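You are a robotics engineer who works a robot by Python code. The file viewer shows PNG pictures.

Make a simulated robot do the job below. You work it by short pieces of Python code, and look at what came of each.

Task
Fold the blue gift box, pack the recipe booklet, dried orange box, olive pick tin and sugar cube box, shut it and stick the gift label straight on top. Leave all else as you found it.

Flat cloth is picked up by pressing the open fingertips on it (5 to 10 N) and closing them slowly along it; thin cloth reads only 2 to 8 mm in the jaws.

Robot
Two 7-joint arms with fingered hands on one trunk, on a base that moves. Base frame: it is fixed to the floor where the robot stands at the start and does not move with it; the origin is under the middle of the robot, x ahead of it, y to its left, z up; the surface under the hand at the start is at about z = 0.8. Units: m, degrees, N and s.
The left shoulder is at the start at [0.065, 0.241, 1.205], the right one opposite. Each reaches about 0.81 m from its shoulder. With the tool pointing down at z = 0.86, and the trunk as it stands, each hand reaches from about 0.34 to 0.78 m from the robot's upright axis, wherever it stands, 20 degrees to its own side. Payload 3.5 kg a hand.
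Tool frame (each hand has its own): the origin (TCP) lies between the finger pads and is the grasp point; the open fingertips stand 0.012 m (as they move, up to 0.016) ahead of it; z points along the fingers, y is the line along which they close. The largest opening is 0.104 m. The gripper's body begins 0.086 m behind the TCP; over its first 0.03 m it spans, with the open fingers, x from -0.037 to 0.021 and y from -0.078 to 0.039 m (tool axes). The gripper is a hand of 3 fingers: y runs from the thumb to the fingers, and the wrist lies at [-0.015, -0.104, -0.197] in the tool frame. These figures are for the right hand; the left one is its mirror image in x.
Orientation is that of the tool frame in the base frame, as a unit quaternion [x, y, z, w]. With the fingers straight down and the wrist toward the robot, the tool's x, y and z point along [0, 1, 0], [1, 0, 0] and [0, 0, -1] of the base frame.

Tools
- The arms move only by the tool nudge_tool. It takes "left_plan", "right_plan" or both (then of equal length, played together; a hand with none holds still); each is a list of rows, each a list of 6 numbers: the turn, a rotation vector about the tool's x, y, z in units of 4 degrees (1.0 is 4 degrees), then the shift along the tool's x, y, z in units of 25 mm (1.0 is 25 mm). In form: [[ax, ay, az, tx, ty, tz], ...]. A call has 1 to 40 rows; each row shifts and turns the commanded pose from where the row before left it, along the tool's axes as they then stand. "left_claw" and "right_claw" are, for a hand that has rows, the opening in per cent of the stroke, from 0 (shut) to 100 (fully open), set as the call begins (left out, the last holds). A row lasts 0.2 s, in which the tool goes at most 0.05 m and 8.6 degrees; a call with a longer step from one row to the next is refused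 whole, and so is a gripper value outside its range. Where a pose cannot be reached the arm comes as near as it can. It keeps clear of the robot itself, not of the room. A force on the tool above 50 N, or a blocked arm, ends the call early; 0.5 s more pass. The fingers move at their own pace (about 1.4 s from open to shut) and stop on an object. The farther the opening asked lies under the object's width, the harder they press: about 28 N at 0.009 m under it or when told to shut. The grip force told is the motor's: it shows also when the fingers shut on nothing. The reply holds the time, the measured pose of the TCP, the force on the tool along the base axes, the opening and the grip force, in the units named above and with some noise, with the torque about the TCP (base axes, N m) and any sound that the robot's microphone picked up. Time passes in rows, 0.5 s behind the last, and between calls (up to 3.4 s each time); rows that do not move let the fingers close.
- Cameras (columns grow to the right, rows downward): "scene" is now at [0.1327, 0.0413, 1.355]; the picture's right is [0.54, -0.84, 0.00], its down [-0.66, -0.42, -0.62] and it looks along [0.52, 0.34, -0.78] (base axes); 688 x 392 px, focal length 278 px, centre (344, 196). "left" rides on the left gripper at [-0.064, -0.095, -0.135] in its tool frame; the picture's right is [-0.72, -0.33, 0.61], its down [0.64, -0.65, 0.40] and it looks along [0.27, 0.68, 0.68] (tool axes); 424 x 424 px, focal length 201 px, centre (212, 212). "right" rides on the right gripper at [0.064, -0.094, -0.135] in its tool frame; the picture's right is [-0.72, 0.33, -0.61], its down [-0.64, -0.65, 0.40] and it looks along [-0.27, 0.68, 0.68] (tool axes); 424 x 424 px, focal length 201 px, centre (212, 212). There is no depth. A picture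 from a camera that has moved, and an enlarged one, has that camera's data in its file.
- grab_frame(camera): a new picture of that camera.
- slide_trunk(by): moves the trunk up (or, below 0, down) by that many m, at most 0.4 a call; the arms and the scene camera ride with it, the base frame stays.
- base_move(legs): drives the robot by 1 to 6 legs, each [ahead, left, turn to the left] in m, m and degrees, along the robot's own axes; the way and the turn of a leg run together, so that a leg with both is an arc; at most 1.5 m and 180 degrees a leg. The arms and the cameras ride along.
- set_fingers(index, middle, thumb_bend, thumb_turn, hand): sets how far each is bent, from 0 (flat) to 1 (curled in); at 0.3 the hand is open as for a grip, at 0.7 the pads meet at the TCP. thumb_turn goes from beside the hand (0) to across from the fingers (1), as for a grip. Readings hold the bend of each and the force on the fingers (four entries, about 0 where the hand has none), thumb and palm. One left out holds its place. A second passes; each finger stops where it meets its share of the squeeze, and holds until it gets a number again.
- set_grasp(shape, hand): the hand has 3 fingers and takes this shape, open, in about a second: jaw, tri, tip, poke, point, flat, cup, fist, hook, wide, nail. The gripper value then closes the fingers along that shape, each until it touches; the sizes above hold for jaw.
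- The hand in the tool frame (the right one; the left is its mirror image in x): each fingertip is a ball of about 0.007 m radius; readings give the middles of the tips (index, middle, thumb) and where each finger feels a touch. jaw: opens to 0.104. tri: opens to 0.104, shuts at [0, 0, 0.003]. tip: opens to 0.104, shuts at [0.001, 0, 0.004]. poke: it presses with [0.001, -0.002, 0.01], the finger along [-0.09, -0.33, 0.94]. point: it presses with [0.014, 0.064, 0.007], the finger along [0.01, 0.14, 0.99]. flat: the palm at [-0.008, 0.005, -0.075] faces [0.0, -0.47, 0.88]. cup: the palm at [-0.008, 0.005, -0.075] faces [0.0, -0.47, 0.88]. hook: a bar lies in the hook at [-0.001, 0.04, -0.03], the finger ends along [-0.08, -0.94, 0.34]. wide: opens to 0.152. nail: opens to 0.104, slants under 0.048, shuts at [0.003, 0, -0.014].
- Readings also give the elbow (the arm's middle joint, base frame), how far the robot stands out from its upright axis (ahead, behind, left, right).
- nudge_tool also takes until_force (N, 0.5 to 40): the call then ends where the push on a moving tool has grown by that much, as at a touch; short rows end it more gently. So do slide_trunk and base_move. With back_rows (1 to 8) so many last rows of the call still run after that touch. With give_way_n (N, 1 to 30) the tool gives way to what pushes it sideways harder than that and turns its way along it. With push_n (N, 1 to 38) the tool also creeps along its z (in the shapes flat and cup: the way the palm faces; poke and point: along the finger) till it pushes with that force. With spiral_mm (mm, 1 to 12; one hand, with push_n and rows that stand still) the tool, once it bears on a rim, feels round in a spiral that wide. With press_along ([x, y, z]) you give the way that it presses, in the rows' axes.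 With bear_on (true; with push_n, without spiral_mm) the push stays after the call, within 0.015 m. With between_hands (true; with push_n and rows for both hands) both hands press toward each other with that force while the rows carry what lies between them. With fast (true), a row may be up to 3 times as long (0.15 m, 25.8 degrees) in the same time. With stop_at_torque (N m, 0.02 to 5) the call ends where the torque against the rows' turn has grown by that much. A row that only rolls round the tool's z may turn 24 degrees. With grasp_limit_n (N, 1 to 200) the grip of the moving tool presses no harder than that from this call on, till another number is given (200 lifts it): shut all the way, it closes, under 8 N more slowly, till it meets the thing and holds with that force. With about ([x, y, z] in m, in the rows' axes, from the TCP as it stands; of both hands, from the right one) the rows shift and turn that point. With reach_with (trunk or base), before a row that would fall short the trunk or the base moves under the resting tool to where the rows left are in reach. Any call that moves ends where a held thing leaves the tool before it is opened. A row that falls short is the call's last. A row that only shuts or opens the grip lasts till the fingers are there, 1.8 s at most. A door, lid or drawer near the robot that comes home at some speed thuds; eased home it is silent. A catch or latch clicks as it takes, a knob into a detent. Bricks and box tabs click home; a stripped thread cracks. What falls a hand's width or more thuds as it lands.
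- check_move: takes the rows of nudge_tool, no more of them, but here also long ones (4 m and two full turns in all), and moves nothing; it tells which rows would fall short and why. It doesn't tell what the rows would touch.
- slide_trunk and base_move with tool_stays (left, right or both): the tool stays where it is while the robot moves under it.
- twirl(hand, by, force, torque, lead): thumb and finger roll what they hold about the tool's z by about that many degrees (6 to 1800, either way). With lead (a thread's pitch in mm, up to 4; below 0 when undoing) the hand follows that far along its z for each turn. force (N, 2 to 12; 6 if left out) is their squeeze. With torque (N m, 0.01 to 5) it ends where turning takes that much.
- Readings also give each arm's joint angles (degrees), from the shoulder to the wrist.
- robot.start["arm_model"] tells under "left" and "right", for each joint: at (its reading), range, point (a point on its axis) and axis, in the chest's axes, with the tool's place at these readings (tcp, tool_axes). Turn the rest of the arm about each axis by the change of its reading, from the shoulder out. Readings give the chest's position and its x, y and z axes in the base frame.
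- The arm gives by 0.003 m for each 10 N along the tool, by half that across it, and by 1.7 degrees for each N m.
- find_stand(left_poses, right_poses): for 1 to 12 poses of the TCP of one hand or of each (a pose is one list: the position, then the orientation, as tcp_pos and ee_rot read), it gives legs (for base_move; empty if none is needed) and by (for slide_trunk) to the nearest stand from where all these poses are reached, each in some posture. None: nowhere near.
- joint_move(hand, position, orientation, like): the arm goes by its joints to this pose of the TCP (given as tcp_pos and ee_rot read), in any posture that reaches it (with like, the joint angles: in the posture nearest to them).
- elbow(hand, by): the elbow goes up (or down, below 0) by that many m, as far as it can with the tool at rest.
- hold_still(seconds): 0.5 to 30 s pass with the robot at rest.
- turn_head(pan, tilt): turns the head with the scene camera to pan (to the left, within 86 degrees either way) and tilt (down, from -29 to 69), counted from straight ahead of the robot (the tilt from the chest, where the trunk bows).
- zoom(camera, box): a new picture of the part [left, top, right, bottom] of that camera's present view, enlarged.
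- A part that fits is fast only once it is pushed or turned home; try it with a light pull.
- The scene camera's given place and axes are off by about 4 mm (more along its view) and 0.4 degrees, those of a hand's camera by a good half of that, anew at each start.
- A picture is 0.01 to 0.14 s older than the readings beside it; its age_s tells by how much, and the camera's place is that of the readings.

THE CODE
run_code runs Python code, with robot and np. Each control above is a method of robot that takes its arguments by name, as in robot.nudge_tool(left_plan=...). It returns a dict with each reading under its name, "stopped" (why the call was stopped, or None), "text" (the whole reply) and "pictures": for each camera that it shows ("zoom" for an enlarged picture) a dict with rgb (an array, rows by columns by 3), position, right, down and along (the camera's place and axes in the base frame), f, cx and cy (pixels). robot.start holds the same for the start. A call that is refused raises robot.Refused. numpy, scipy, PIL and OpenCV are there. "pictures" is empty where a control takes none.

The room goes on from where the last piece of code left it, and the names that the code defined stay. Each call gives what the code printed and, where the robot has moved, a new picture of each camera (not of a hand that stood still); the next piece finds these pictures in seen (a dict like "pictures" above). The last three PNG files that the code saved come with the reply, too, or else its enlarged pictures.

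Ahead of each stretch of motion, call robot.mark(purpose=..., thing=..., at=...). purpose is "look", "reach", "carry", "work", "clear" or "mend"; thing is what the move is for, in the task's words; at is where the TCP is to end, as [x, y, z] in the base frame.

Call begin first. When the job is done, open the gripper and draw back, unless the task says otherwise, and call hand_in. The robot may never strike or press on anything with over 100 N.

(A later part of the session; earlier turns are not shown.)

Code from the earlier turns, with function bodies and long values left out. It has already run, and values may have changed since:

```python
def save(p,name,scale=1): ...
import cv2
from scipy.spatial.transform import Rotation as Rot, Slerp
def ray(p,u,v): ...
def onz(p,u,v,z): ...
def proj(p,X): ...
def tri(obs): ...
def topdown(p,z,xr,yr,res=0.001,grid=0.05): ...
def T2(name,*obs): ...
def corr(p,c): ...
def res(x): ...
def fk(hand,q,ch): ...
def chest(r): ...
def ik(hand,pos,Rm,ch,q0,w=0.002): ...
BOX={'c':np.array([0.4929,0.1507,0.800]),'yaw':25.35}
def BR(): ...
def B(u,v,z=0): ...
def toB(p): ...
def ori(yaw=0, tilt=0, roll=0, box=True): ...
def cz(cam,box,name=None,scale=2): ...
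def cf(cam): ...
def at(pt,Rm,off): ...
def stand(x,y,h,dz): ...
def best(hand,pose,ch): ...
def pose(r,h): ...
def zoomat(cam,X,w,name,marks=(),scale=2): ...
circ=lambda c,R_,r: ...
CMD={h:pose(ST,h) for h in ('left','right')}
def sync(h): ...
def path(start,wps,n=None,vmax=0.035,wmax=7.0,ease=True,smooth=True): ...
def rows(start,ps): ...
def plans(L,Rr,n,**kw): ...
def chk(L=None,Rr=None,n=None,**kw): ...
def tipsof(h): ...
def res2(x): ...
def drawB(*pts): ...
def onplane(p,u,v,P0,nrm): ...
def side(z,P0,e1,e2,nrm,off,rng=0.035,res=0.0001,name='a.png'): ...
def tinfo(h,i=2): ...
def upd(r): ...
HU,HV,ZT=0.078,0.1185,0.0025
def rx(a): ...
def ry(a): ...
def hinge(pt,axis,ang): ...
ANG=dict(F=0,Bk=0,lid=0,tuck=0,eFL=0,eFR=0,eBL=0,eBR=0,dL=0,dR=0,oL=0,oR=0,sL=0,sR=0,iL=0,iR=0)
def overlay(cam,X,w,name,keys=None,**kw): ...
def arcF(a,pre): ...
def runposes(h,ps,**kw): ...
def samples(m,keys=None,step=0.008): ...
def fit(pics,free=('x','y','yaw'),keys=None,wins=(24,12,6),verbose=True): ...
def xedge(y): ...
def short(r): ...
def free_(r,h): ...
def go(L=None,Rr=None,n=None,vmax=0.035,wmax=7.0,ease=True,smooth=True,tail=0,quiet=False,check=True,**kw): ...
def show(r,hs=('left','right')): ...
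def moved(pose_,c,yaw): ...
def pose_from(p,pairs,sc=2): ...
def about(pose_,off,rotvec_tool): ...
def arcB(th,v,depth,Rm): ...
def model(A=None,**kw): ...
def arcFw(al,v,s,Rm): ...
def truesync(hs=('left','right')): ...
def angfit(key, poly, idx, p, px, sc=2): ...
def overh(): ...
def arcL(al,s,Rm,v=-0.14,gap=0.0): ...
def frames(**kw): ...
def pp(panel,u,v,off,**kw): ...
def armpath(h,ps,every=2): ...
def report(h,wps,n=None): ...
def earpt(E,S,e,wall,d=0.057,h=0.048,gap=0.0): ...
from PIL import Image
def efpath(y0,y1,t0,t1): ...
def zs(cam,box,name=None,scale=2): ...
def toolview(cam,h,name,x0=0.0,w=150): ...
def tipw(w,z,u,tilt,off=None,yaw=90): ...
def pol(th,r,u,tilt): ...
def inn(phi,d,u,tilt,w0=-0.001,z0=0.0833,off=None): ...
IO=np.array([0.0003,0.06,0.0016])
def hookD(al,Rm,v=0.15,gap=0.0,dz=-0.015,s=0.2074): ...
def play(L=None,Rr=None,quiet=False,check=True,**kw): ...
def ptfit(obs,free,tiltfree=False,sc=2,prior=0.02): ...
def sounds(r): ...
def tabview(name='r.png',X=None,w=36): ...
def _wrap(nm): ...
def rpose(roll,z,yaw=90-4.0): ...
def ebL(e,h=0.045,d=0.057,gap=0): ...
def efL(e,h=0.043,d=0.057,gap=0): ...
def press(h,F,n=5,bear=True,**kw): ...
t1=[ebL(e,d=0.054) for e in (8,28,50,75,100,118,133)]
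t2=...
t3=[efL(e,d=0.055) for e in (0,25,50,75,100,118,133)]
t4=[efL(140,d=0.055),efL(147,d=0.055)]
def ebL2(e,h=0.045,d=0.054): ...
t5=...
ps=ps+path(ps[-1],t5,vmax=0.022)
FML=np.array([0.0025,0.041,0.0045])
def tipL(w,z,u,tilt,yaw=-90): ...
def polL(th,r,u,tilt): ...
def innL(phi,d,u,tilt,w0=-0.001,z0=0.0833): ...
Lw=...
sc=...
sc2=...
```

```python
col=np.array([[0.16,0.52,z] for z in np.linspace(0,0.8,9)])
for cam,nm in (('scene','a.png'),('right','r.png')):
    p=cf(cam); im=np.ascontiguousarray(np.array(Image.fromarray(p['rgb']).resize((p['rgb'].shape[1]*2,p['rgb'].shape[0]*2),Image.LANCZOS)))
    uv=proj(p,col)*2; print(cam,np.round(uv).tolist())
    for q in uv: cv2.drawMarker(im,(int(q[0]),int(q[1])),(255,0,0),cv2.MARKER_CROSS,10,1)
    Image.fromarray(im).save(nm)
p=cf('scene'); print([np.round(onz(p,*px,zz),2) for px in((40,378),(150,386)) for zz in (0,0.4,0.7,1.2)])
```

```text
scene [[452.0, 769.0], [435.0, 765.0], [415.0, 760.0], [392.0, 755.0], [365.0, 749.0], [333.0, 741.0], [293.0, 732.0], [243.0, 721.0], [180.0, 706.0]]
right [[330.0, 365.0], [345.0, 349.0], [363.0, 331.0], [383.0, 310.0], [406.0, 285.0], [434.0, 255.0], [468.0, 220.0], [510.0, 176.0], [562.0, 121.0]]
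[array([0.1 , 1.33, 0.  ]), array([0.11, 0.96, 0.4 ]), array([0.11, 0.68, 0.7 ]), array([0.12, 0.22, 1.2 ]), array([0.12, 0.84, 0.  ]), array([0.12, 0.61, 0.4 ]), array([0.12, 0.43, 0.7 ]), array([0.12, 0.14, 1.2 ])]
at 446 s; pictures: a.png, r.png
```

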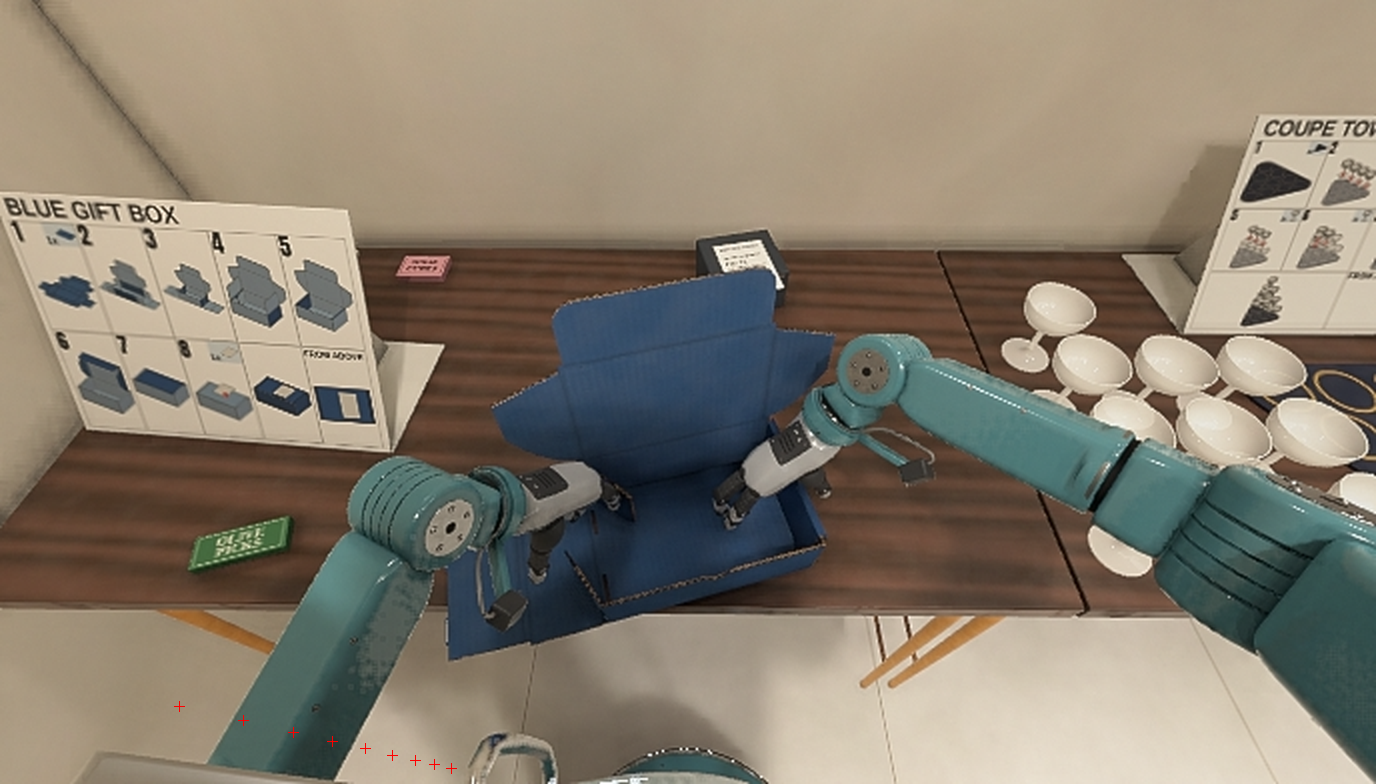

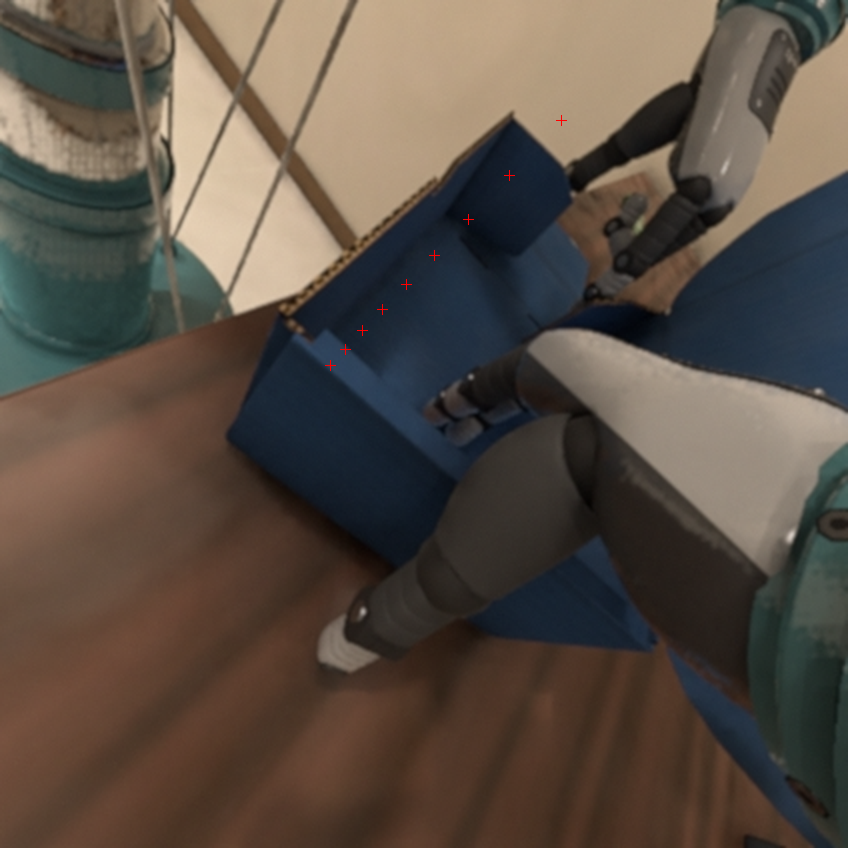

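```python
Lw=[at(B(0.022,0.10,0.062),ori(-62,3),IO),at(B(0.012,0.142,0.095),ori(-72,14),IO),at(B(-0.025,0.24,0.10),ori(-86,34),IO),tipL(0.19,0.028,-0.052,45)]
sc=[tipL(0.184,-0.015,-0.052,47),tipL(0.166,-0.035,-0.052,47),tipL(0.147,-0.031,-0.051,47),polL(0,0.143,-0.051,47),polL(18,0.142,-0.048,47),polL(36,0.141,-0.036,46)]
robot.mark(purpose='reach',thing='blue gift box: left side wall',at=[float(x) for x in Lw[-1][0]])
r=go(Lw,None,vmax=0.03,wmax=6)
r=upd(robot.set_grasp(shape='jaw',hand='left'))
Z1=overlay('scene',B(0.0,0.15,0.03),230,'b.png',keys=['base','eBL','eFL','iL','oL'],eBL=75,eFL=66)
robot.mark(purpose='work',thing='blue gift box: left side wall',at=[float(x) for x in sc[-1][0]])
r=go(sc,None,vmax=0.018,left_claw=65); tinfo('left'); tinfo('right')
Z1=overlay('scene',B(0.0,0.12,0.05),230,'a.png',keys=['base','eBL','eFL','iL','oL','F'],eBL=80,eFL=75,oL=36,sL=4,iL=4)
```

```text
t 449.0 stopped: 
  left B [-54.7 340.3   2.4] err [-0.2 -0.3  0.2] 0.3deg F(B) [-0.47 -0.68  0.4 ] w 0.0993 g 0.0 ff [0.0, 0.0, 0.1, 0.0, 0.0, 0.0] q [-17, 31, 15, 64, 120, -94, -124]
t 453.9 stopped: 
  left B [-38.  265.7  58.8] err [ 0.5  1.4 -0.2] 0.5deg F(B) [-0.49  1.25 -0.8 ] w 0.0671 g 0.0 ff [0.0, 1.6, 0.0, 0.0, 0.0, 0.1] q [-21, 28, 14, 88, 119, -82, -108]
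left tips [[-43.6, 234.1, 85.4], [-26.7, 235.4, 85.8], [-38.3, 293.1, 26.7]] touch [None, [-26.4, 228.5, 106.2], None]
right tips [[-3.2, -42.0, 11.0], [13.7, -42.6, 10.1], [2.1, -160.0, 23.5]] touch [None, [9.7, -39.1, 3.3], None]
at 454 s; pictures: scene, left, b.png, a.png
```

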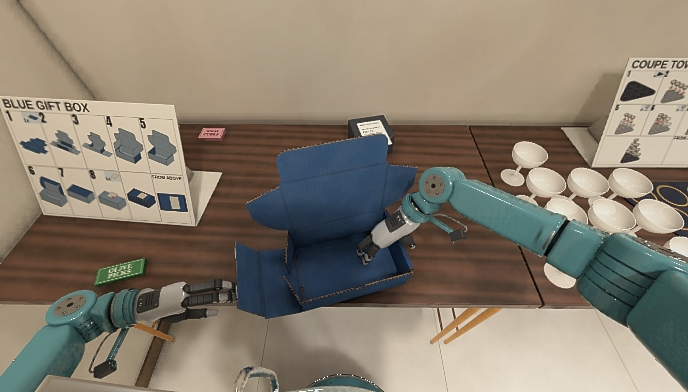

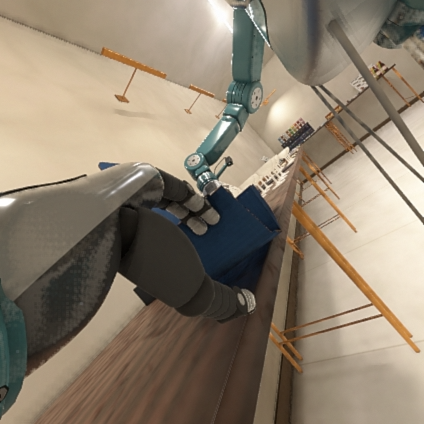

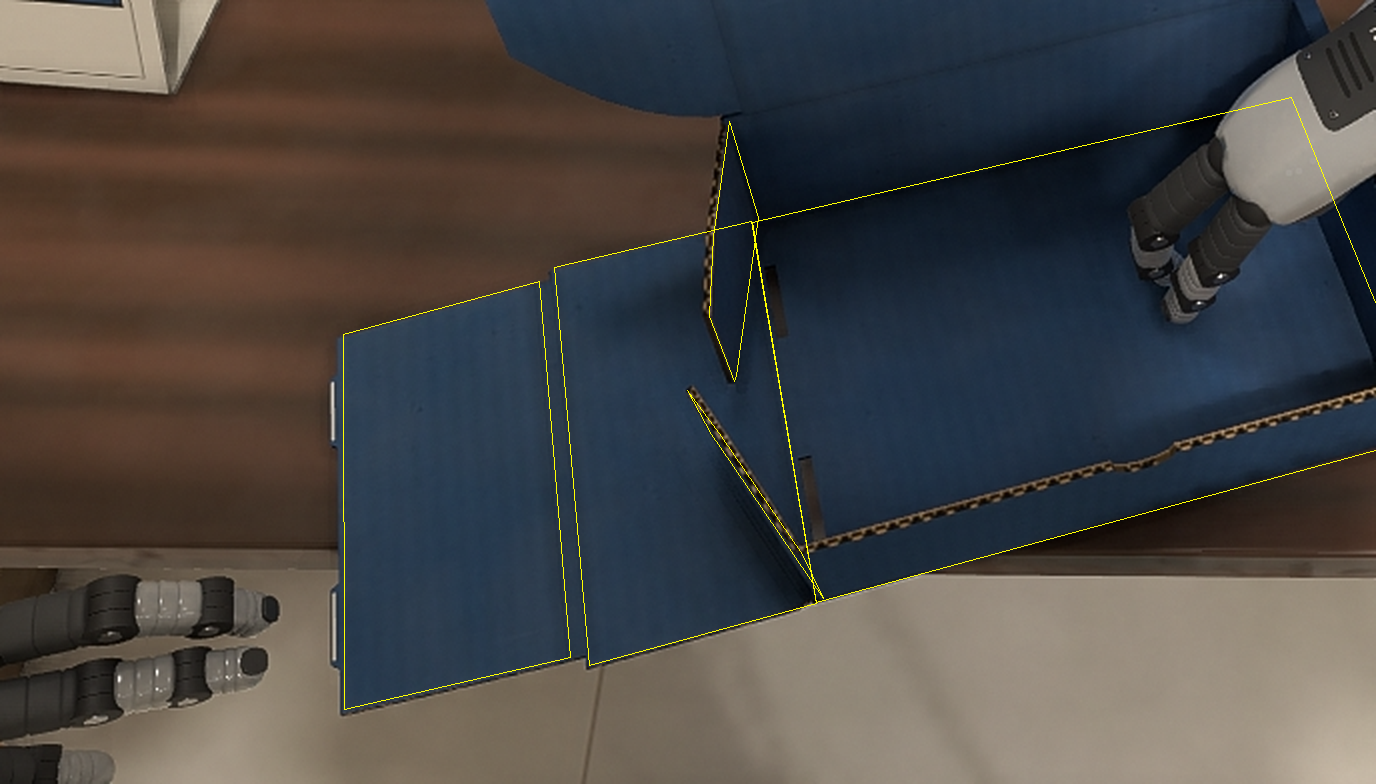

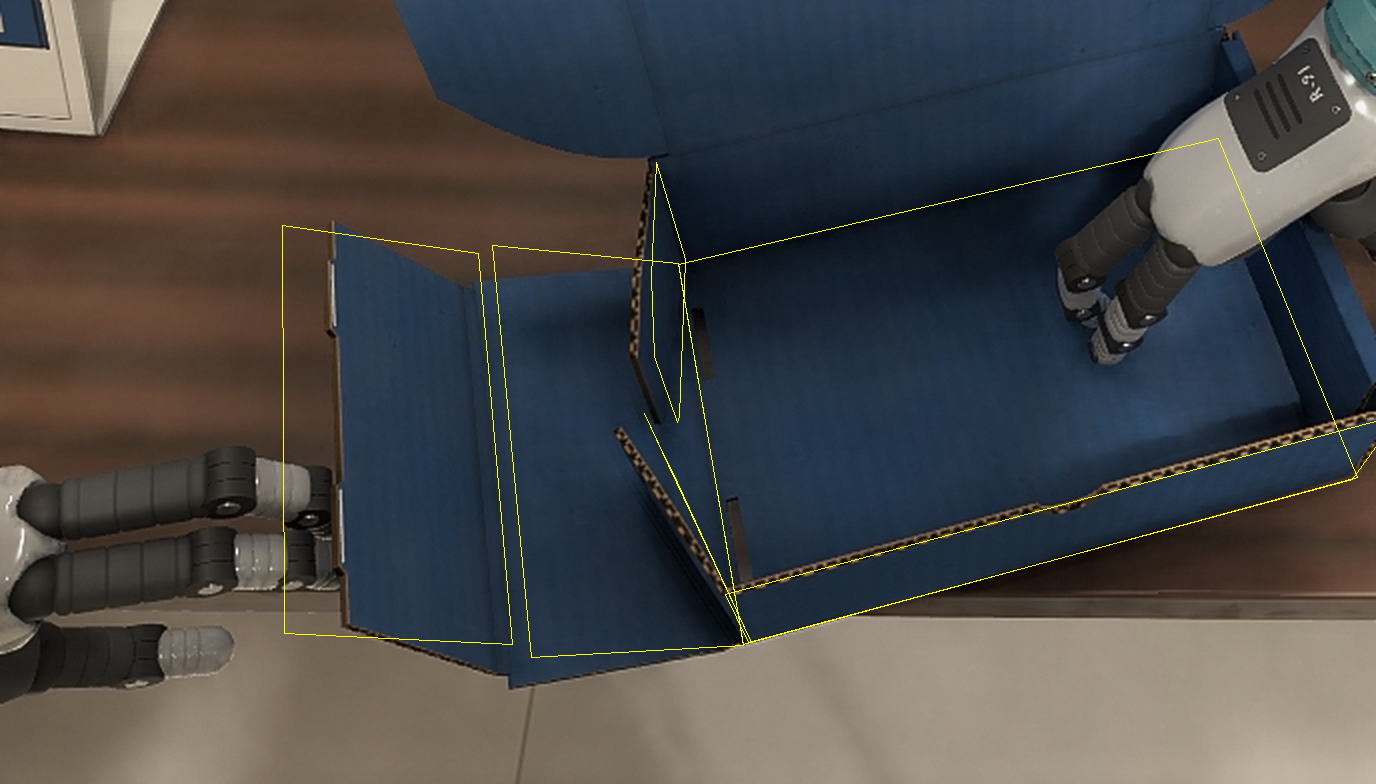

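```python
ANG.update(eBL=74,eFL=66,oL=17,sL=45,iL=8)
ob=[(Z1,'oL',-.0785,.1993,0,(510,686)),(Z1,'oL',.0785,.1993,0,(470,283)),(Z1,'iL',-.071,.2826,0,(346,626)),(Z1,'iL',.071,.2826,0,(334,222))]
ptfit(ob,('oL','sL'))
z=zoomat('scene',B(0.0,0.135,0.02),90,None); Image.fromarray(np.clip(z['rgb']*1.8,0,255).astype(np.uint8)).resize((1376,784),Image.LANCZOS).save('a.png')
z=zoomat('right',B(0.0,0.135,0.02),70,None); Image.fromarray(np.clip(z['rgb']*1.5,0,255).astype(np.uint8)).resize((848,848),Image.LANCZOS).save('r.png')
z=zoomat('left',B(-0.04,0.15,0.03),120,None); Image.fromarray(np.clip(z['rgb']*1.5,0,255).astype(np.uint8)).resize((848,848),Image.LANCZOS).save('b.png')
```

```text
{'oL': 16.1, 'sL': 43.9} res [1, 2, 6, -1, 0, -2, 0, 1]
at 459 s; pictures: a.png, r.png, b.png
```

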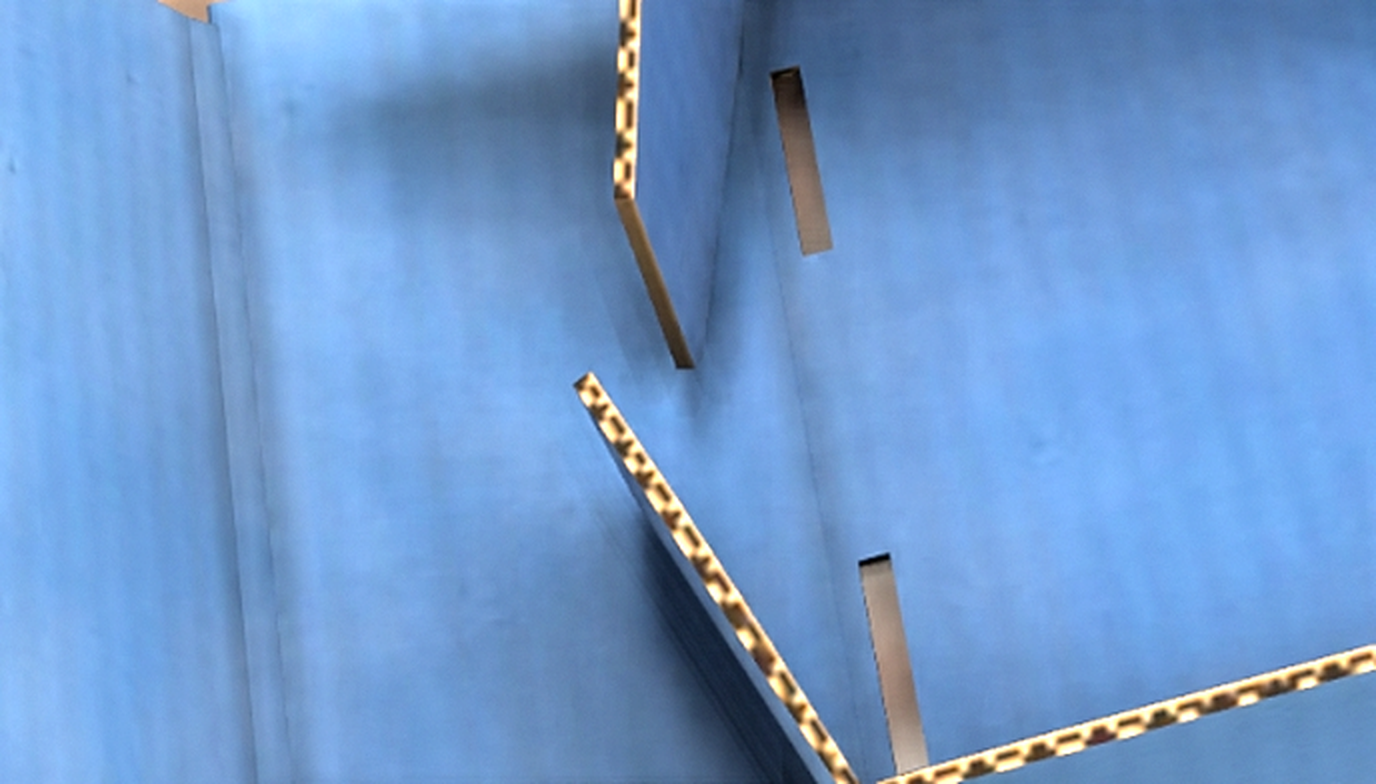

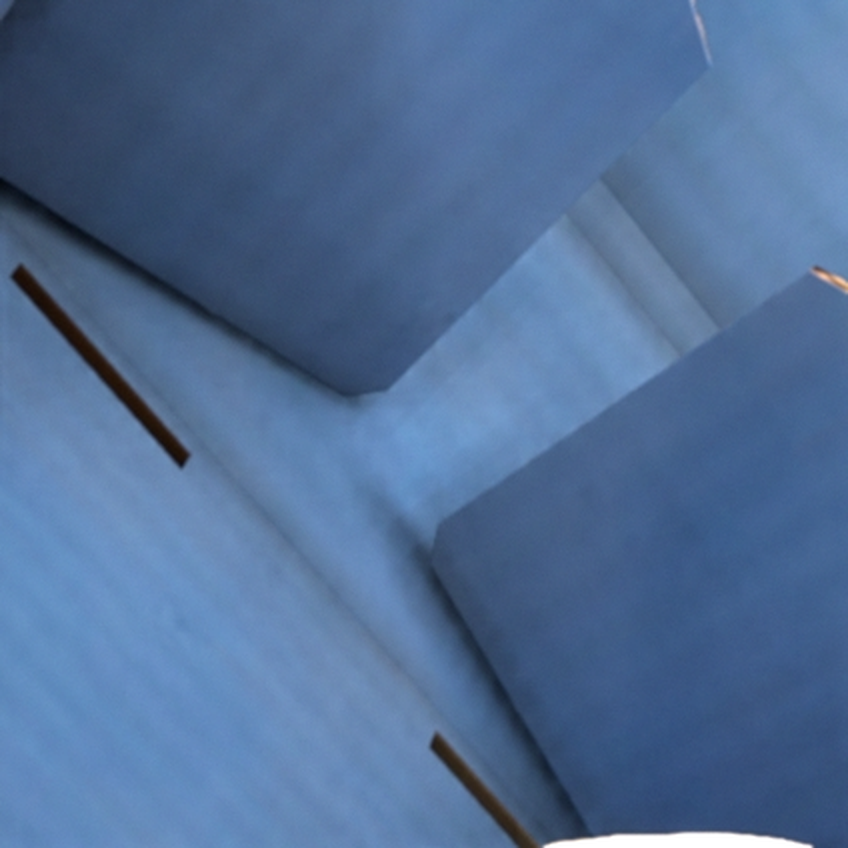

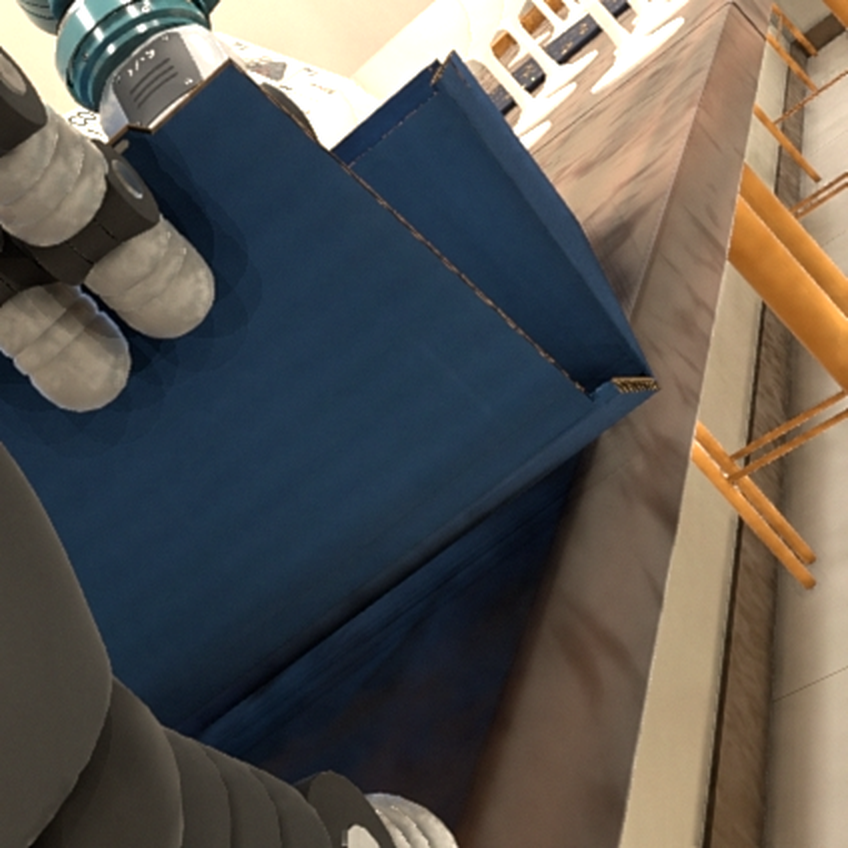

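```python
truesync()
CP=np.array([-0.014,0,-0.018])
RD=ori(0,0,45)@Rot.from_euler('z',-7.3,degrees=True).as_matrix()
def cp(v,z,Rm=None,u=0.0): return at(B(u,v,z),RD if Rm is None else Rm,CP)
Rw=[(B(0,-0.105,0.06),ori(90,-8)),(B(-0.003,-0.095,0.112),ori(78,-6,6)),(B(-0.005,0.02,0.125),ori(38,-2,28)),cp(0.118,0.112),cp(0.143,0.092),cp(0.142,0.081)]
Rw2=[cp(0.132,0.078),cp(0.118,0.0765),cp(0.105,0.0755)]
Lw=[polL(24,0.141,-0.04,46),polL(13,0.141,-0.043,46)]
Lps=path(CMD['left'],Lw,5); Rps=[CMD['right']]*3+path(CMD['right'],Rw,vmax=0.032,wmax=7)
print(len(Rps)); 
c=robot.check_move(left_plan=rows(CMD['left'],Lps+[Lps[-1]]*(len(Rps)+3-5)),right_plan=rows(CMD['right'],Rps+Rw2)); print(c['text'][:500])
report('right',Rw+Rw2)
for q in ([0.0062,0.039,0.0043],[-0.0106,0.039,0.0047],[0.0003,-0.039,0.0027]): print(np.round(toB(Rw2[-1][0]+RD@np.array(q))*1000,1))
```

```text
24
every row is in reach
left fingertips at the last pose, as now bent (base frame): [[0.256, 0.251, 0.835], [0.272, 0.257, 0.835], [0.241, 0.308, 0.776]]
right fingertips at the last pose, as now bent (base frame): [[0.399, 0.178, 0.88], [0.405, 0.169, 0.867], [0.295, 0.122, 0.866]]
[ 57  21 -77  71  85 -65 -70] elbow [ 0.28 -0.32  1.11] wrist [ 0.47 -0.13  1.04] 0
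[ 62  25 -74  82  88 -71 -53] elbow [ 0.29 -0.34  1.14] wrist [ 0.48 -0.14  1.11] 0
[ 61  26 -72  84  89 -67 -35] elbow [ 0.29 -0.35  1.13] wrist [ 0.47 -0.14  1.11] 0
[ 57  24 -71  88  86 -60 -14] elbow [ 0.28 -0.34  1.12] wrist [ 0.45 -0.11  1.1 ] 0
[ 52  22 -70  92  76 -53   9] elbow [ 0.27 -0.33  1.1 ] wrist [ 0.41 -0.09  1.09] 0
[ 39  18 -65  98  54 -46  31] elbow [ 0.22 -0.31  1.05] wrist [ 0.36 -0.06  1.06] 0
[ 23   7 -59  96  28 -41  45] elbow [ 0.16 -0.25  1.  ] wrist [ 0.3  -0.02  1.02] 0
[ 24  11 -61  92  33 -34  42] elbow [ 0.16 -0.27  1.01] wrist [ 0.31 -0.04  0.99] 0
[ 36.1 138.4  77.4]
[ 38.3 126.9  65.3]
[-40.5 126.2  67.4]
at 461 s; pictures: scene
```

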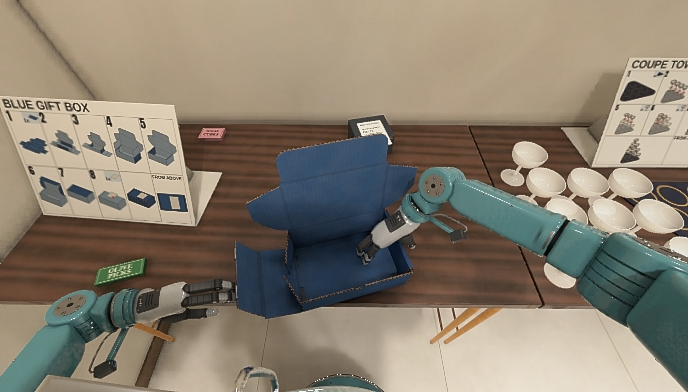

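```python
robot.mark(purpose='mend',thing='blue gift box: left ears, which block the left side wall',at=[float(x) for x in Rw2[-1][0]])
r=play(Lps,[CMD['right']]*3+path(CMD['right'],Rw[:2],6))
r=go(None,Rw[2:],vmax=0.032,right_claw=62); tinfo('right'); tinfo('left')
Z1=overlay('scene',B(0.0,0.12,0.05),230,'a.png',keys=['base','eBL','eFL','iL','oL','F'],oL=7,sL=24,iL=4)
zoomat('left',B(0.0,0.14,0.08),150,'r.png')
```

```text
t 464.2 stopped: 
  left B [-45.7 288.7   6.9] err [-0.2  1.1 -1. ] 0.3deg F(B) [ 0.06  0.73 -0.6 ] w 0.0675 g 0.1 ff [0.1, 0.3, 0.0, 0.0, 0.0, 0.0] q [-16, 27, 13, 72, 118, -88, -119]
  right B [ -2.9 -94.2 112.4] err [0.1 0.8 0.4] 0.1deg F(B) [-0.25  0.74  0.2 ] w 0.0968 g 0.0 ff [0.0, 0.0, 0.0, 0.0, 0.0, 0.0] q [61, 26, -72, 83, 88, -72, -48]
t 468.2 stopped: 
  right B [ -1.5 163.1  79. ] err [ 0.3 -1.5  0.9] 0.2deg F(B) [ 0.75 -0.28 -0.6 ] w 0.065 g 0.1 ff [0.0, 0.0, 0.1, 0.1, 0.0, 0.0] q [25, 7, -65, 91, 26, -34, 50]
right tips [[36.2, 174.1, 84.2], [38.8, 161.6, 71.3], [-41.8, 161.8, 73.4]] touch None
left tips [[-51.5, 257.2, 33.6], [-34.4, 257.6, 33.2], [-45.8, 315.8, -25.3]] touch [None, [-34.8, 258.4, 65.5], None]
at 468 s; pictures: scene, right, left, a.png, r.png
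```

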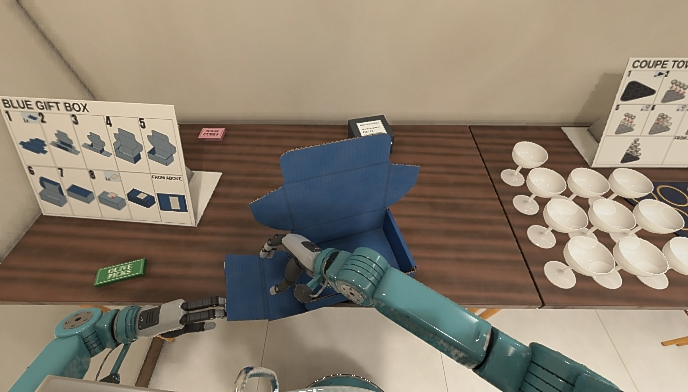

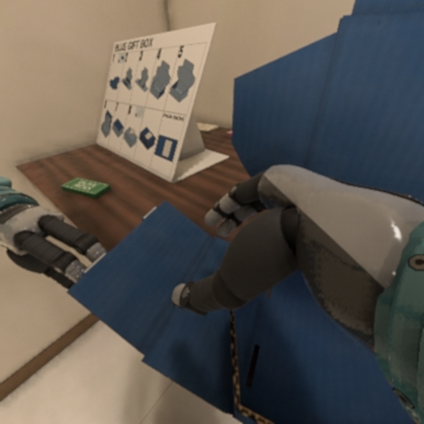

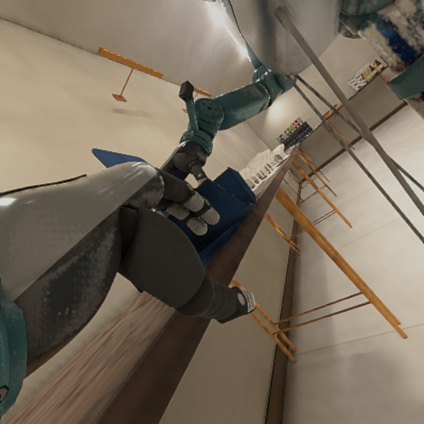

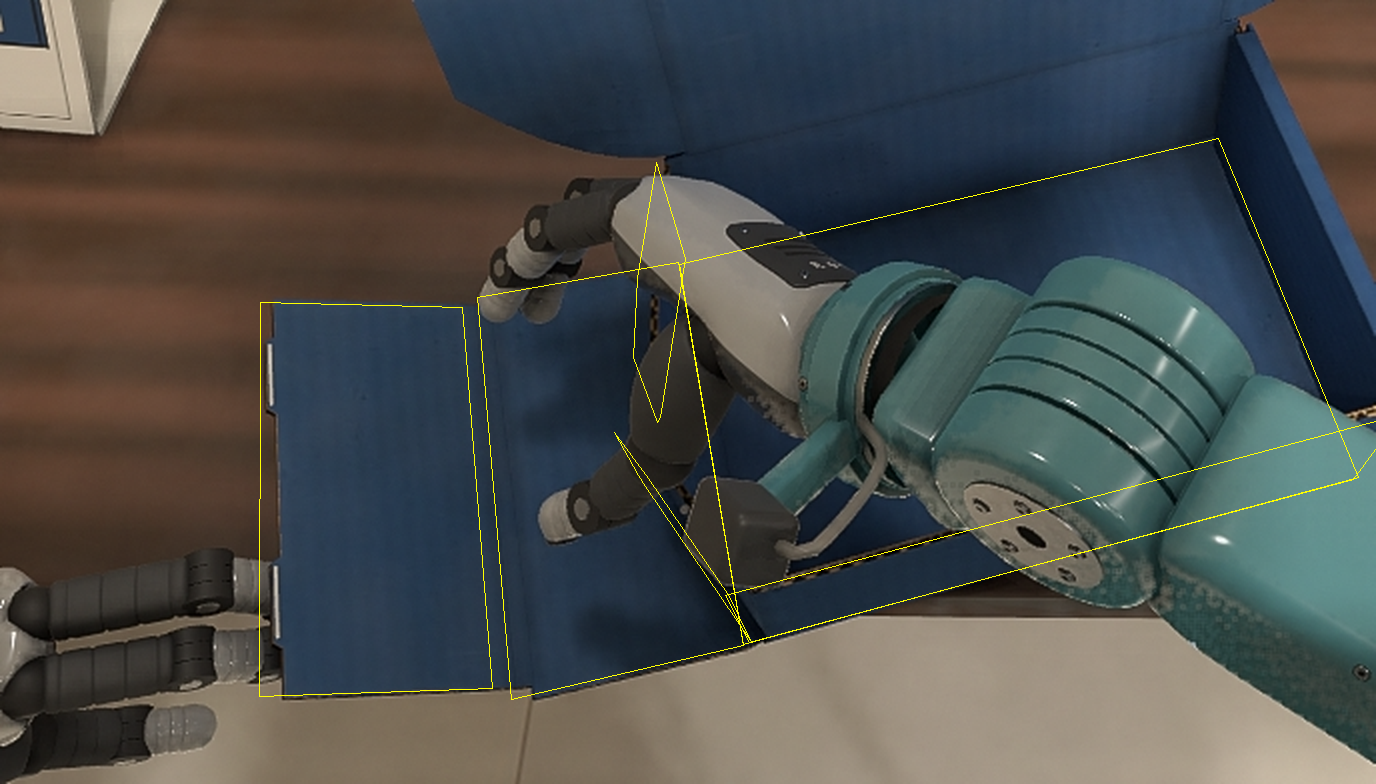

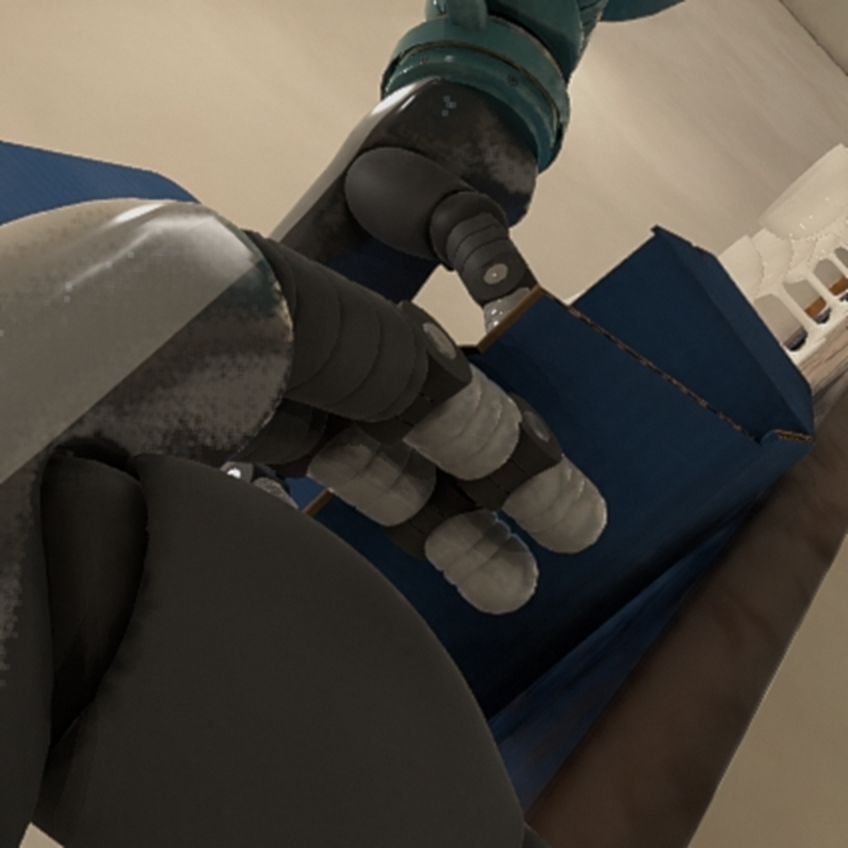

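```python
BOX['c'][:]=B(0,-0.005,0)
Rw2=[cp(0.137,0.076),cp(0.124,0.0735),cp(0.113,0.0725),cp(0.104,0.072)]
r=play(None,path(CMD['right'],Rw2,8)+[Rw2[-1]]*2); tinfo('right'); tinfo('left')
Z1=overlay('scene',B(0.0,0.12,0.05),230,'a.png',keys=['base','eBL','eFL','iL','oL','F'],oL=7,sL=24,iL=4,eFL=100,eBL=100)
p=cf('right'); Image.fromarray(p['rgb']).resize((848,848),Image.LANCZOS).save('r.png')
```

```text
t 470.7 stopped: 
  right B [ -3.3 128.6  68.7] err [-1.5  2.1 -0.4] 0.1deg Fmean(B) [0.05 0.66 0.73] w 0.0671 g 2.2 ff [0.1, 0.4, 0.1, 0.0, 0.3, 0.0] q [27, 14, -66, 92, 32, -31, 48]
right tips [[34.5, 139.6, 74.0], [37.0, 127.2, 61.1], [-43.8, 127.0, 62.6]] touch [None, [51.3, 103.7, 78.3], [-47.2, 99.5, 79.2]]
left tips [[-51.5, 262.2, 33.6], [-34.4, 262.6, 33.2], [-45.8, 320.8, -25.3]] touch None
at 471 s; pictures: scene, right, a.png, r.png
```

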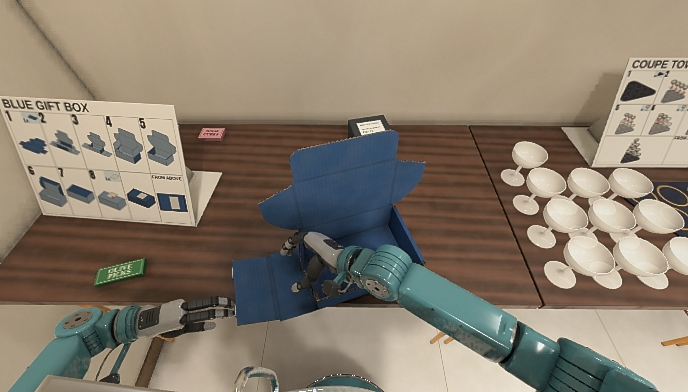

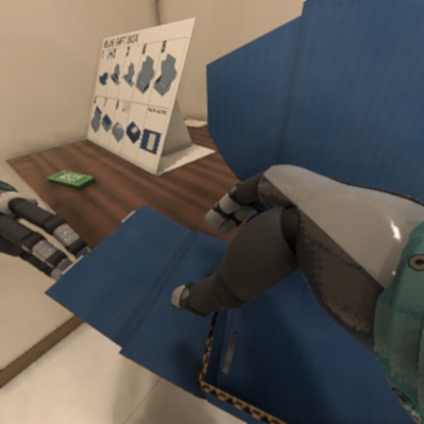

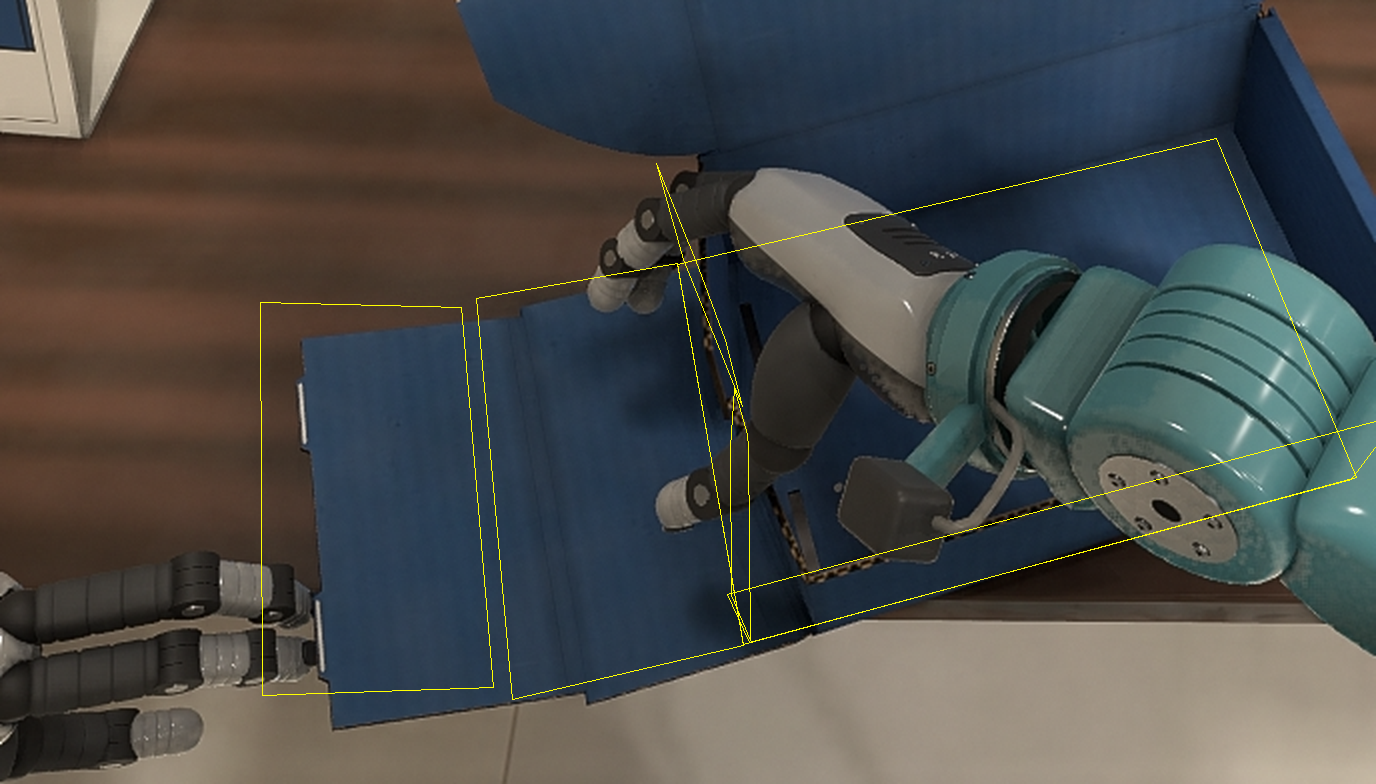

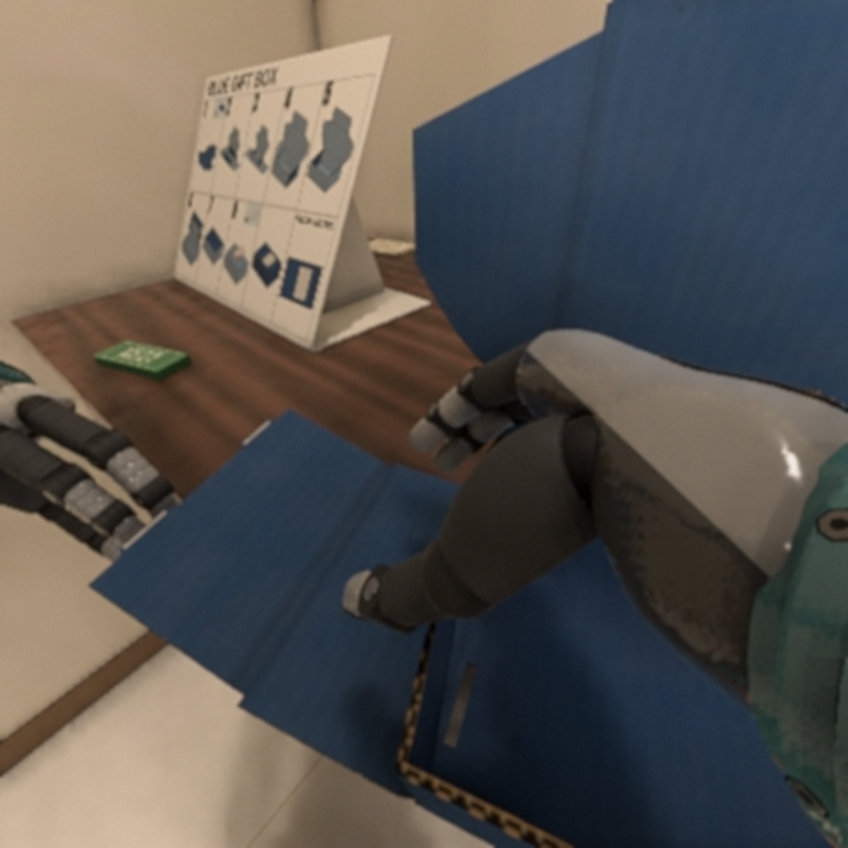

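```python
ANG.update(oL=5,sL=18,iL=3,eFL=80,eBL=85)
Z2=cf('right')
ob=[(Z1,'oL',-.0785,.1993,0,(587,703)),(Z1,'oL',.0785,.1993,0,(522,310)),(Z1,'iL',-.071,.2826,0,(333,727)),(Z1,'iL',.071,.2826,0,(302,342)),(Z1,'base',-.081,.1165,0.001,(811,632)),(Z1,'base',.078,-.110,0,(1236,128)),(Z1,'base',.0565,.1125,0,(747,305)),(Z1,'base',-.025,.1125,0,(794,492)),(Z1,'F',-.156,.1164,0,(808,578)),
(Z2,'iL',-.071,.2826,0,(91,584)),(Z2,'iL',.071,.2826,0,(289,409)),(Z2,'oL',-.0785,.1993,0,(240,706)),(Z2,'F',-.156,.1164,0,(402,768))]
ptfit(ob,('x','y','yaw','oL','sL','F')); overh(); tinfo('right'); tinfo('left')
Z1=overlay('scene',B(0.0,0.12,0.05),230,'a.png',keys=['base','eBL','eFL','iL','oL','F'])
```

```text
{'x': 406.6, 'y': 4.9, 'yaw': 23.2, 'oL': 3.2, 'sL': 18.0, 'F': 84.4} res [1, 1, 3, -1, 1, 1, 5, 0, 10, 10, -4, -6, 1, -2, 1, -1, -1, 8, 0, -1, -2, 2, -7, -5, -24, -5]
baseFL [0.288 0.083] overhang 0.012; wingL [0.23  0.237] overhang 0.055; baseFR [ 0.382 -0.135] overhang -0.06; wingR [ 0.453 -0.283] overhang -0.117; 
right tips [[39.5, 159.6, 74.0], [41.5, 147.0, 61.1], [-39.2, 150.3, 62.6]] touch [None, [54.7, 122.9, 78.3], [-43.8, 122.9, 79.2]]
left tips [[-41.2, 285.7, 33.6], [-24.1, 285.4, 33.2], [-33.0, 344.0, -25.3]] touch None
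at 471 s; pictures: a.png
```

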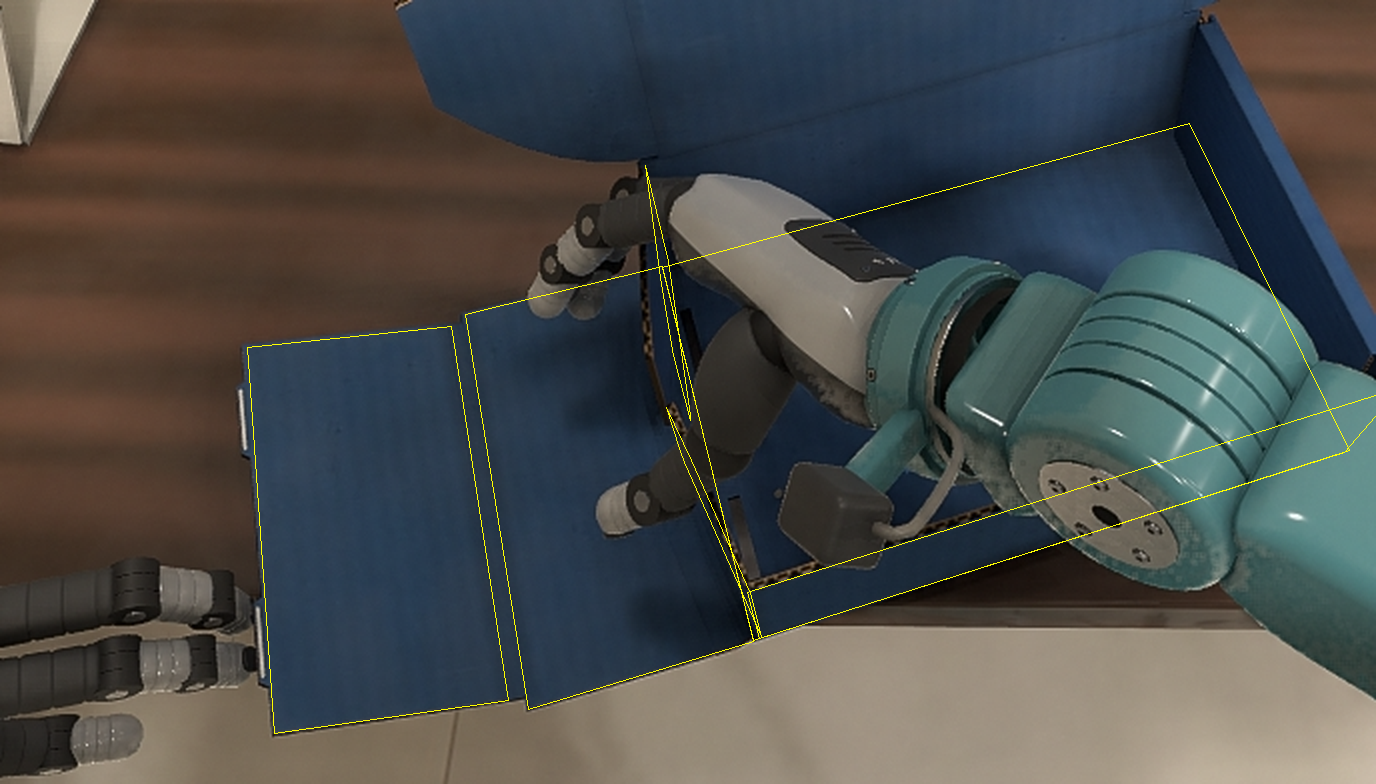

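```python
def cm(rho,zt,v,dl): 
    Rm=ori(0,0,rho)@Rot.from_euler('z',dl,degrees=True).as_matrix(); return at(B(0.040,v,0.077),Rm,[-0.0195,0.040,zt])
Rw=[cm(31,-0.039,0.1225,-6),cm(16,-0.050,0.121,-4),cm(2,-0.0575,0.1195,-2)]
Lw=[tipL(0.168,0.012,-0.045,46),tipL(0.155,-0.004,-0.05,46),tipL(0.139,-0.004,-0.05,46)]
r=go(Lw,Rw,n=10)
r=press('right',5,n=4); tinfo('left')
Z1=overlay('scene',B(0.0,0.12,0.05),230,'a.png',keys=['base','eBL','eFL','iL','oL','F'],oL=0,eFL=87,eBL=87)
p=cf('right'); Image.fromarray(p['rgb']).resize((848,848),Image.LANCZOS).save('r.png')
```

```text
t 473.3 stopped: 
  left B [-52.2 290.3 -30.6] err [ 0.3  1.1 -0.2] 0.1deg F(B) [0.13 0.05 0.1 ] w 0.0674 g 0.0 ff [0.0, 0.0, 0.1, 0.1, 0.0, 0.0] q [-15, 22, 11, 67, 115, -85, -125]
  right B [ -0.3 141.   19.7] err [ 0.3  1.4 -0.5] 0.3deg F(B) [ 0.22 -0.75  1.  ] w 0.0626 g 0.0 ff [0.0, 0.2, 0.1, 0.1, 0.1, 0.0] q [32, -2, -77, 86, -2, -71, 58]
t 474.4 stopped: 
  right B [  0.6 141.4  16.9] err [0. 0. 0.] 0.0deg Fmean(B) [-0.52 -0.12  2.11] w 0.063 g 0.1 ff [3.0, 0.2, 0.0, 0.0, 0.0, 0.1] q [32, -2, -77, 85, -3, -70, 58]
right tips [[39.3, 149.2, 13.2], [40.0, 131.1, 12.2], [-39.5, 140.3, 14.1]] touch [[41.8, 153.2, 5.0], None, None]
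left tips [[-58.3, 258.8, -4.0], [-41.2, 259.2, -4.4], [-52.5, 317.4, -63.0]] touch [None, [-41.8, 272.2, 44.7], None]
at 474 s; pictures: scene, right, left, a.png, r.png
```

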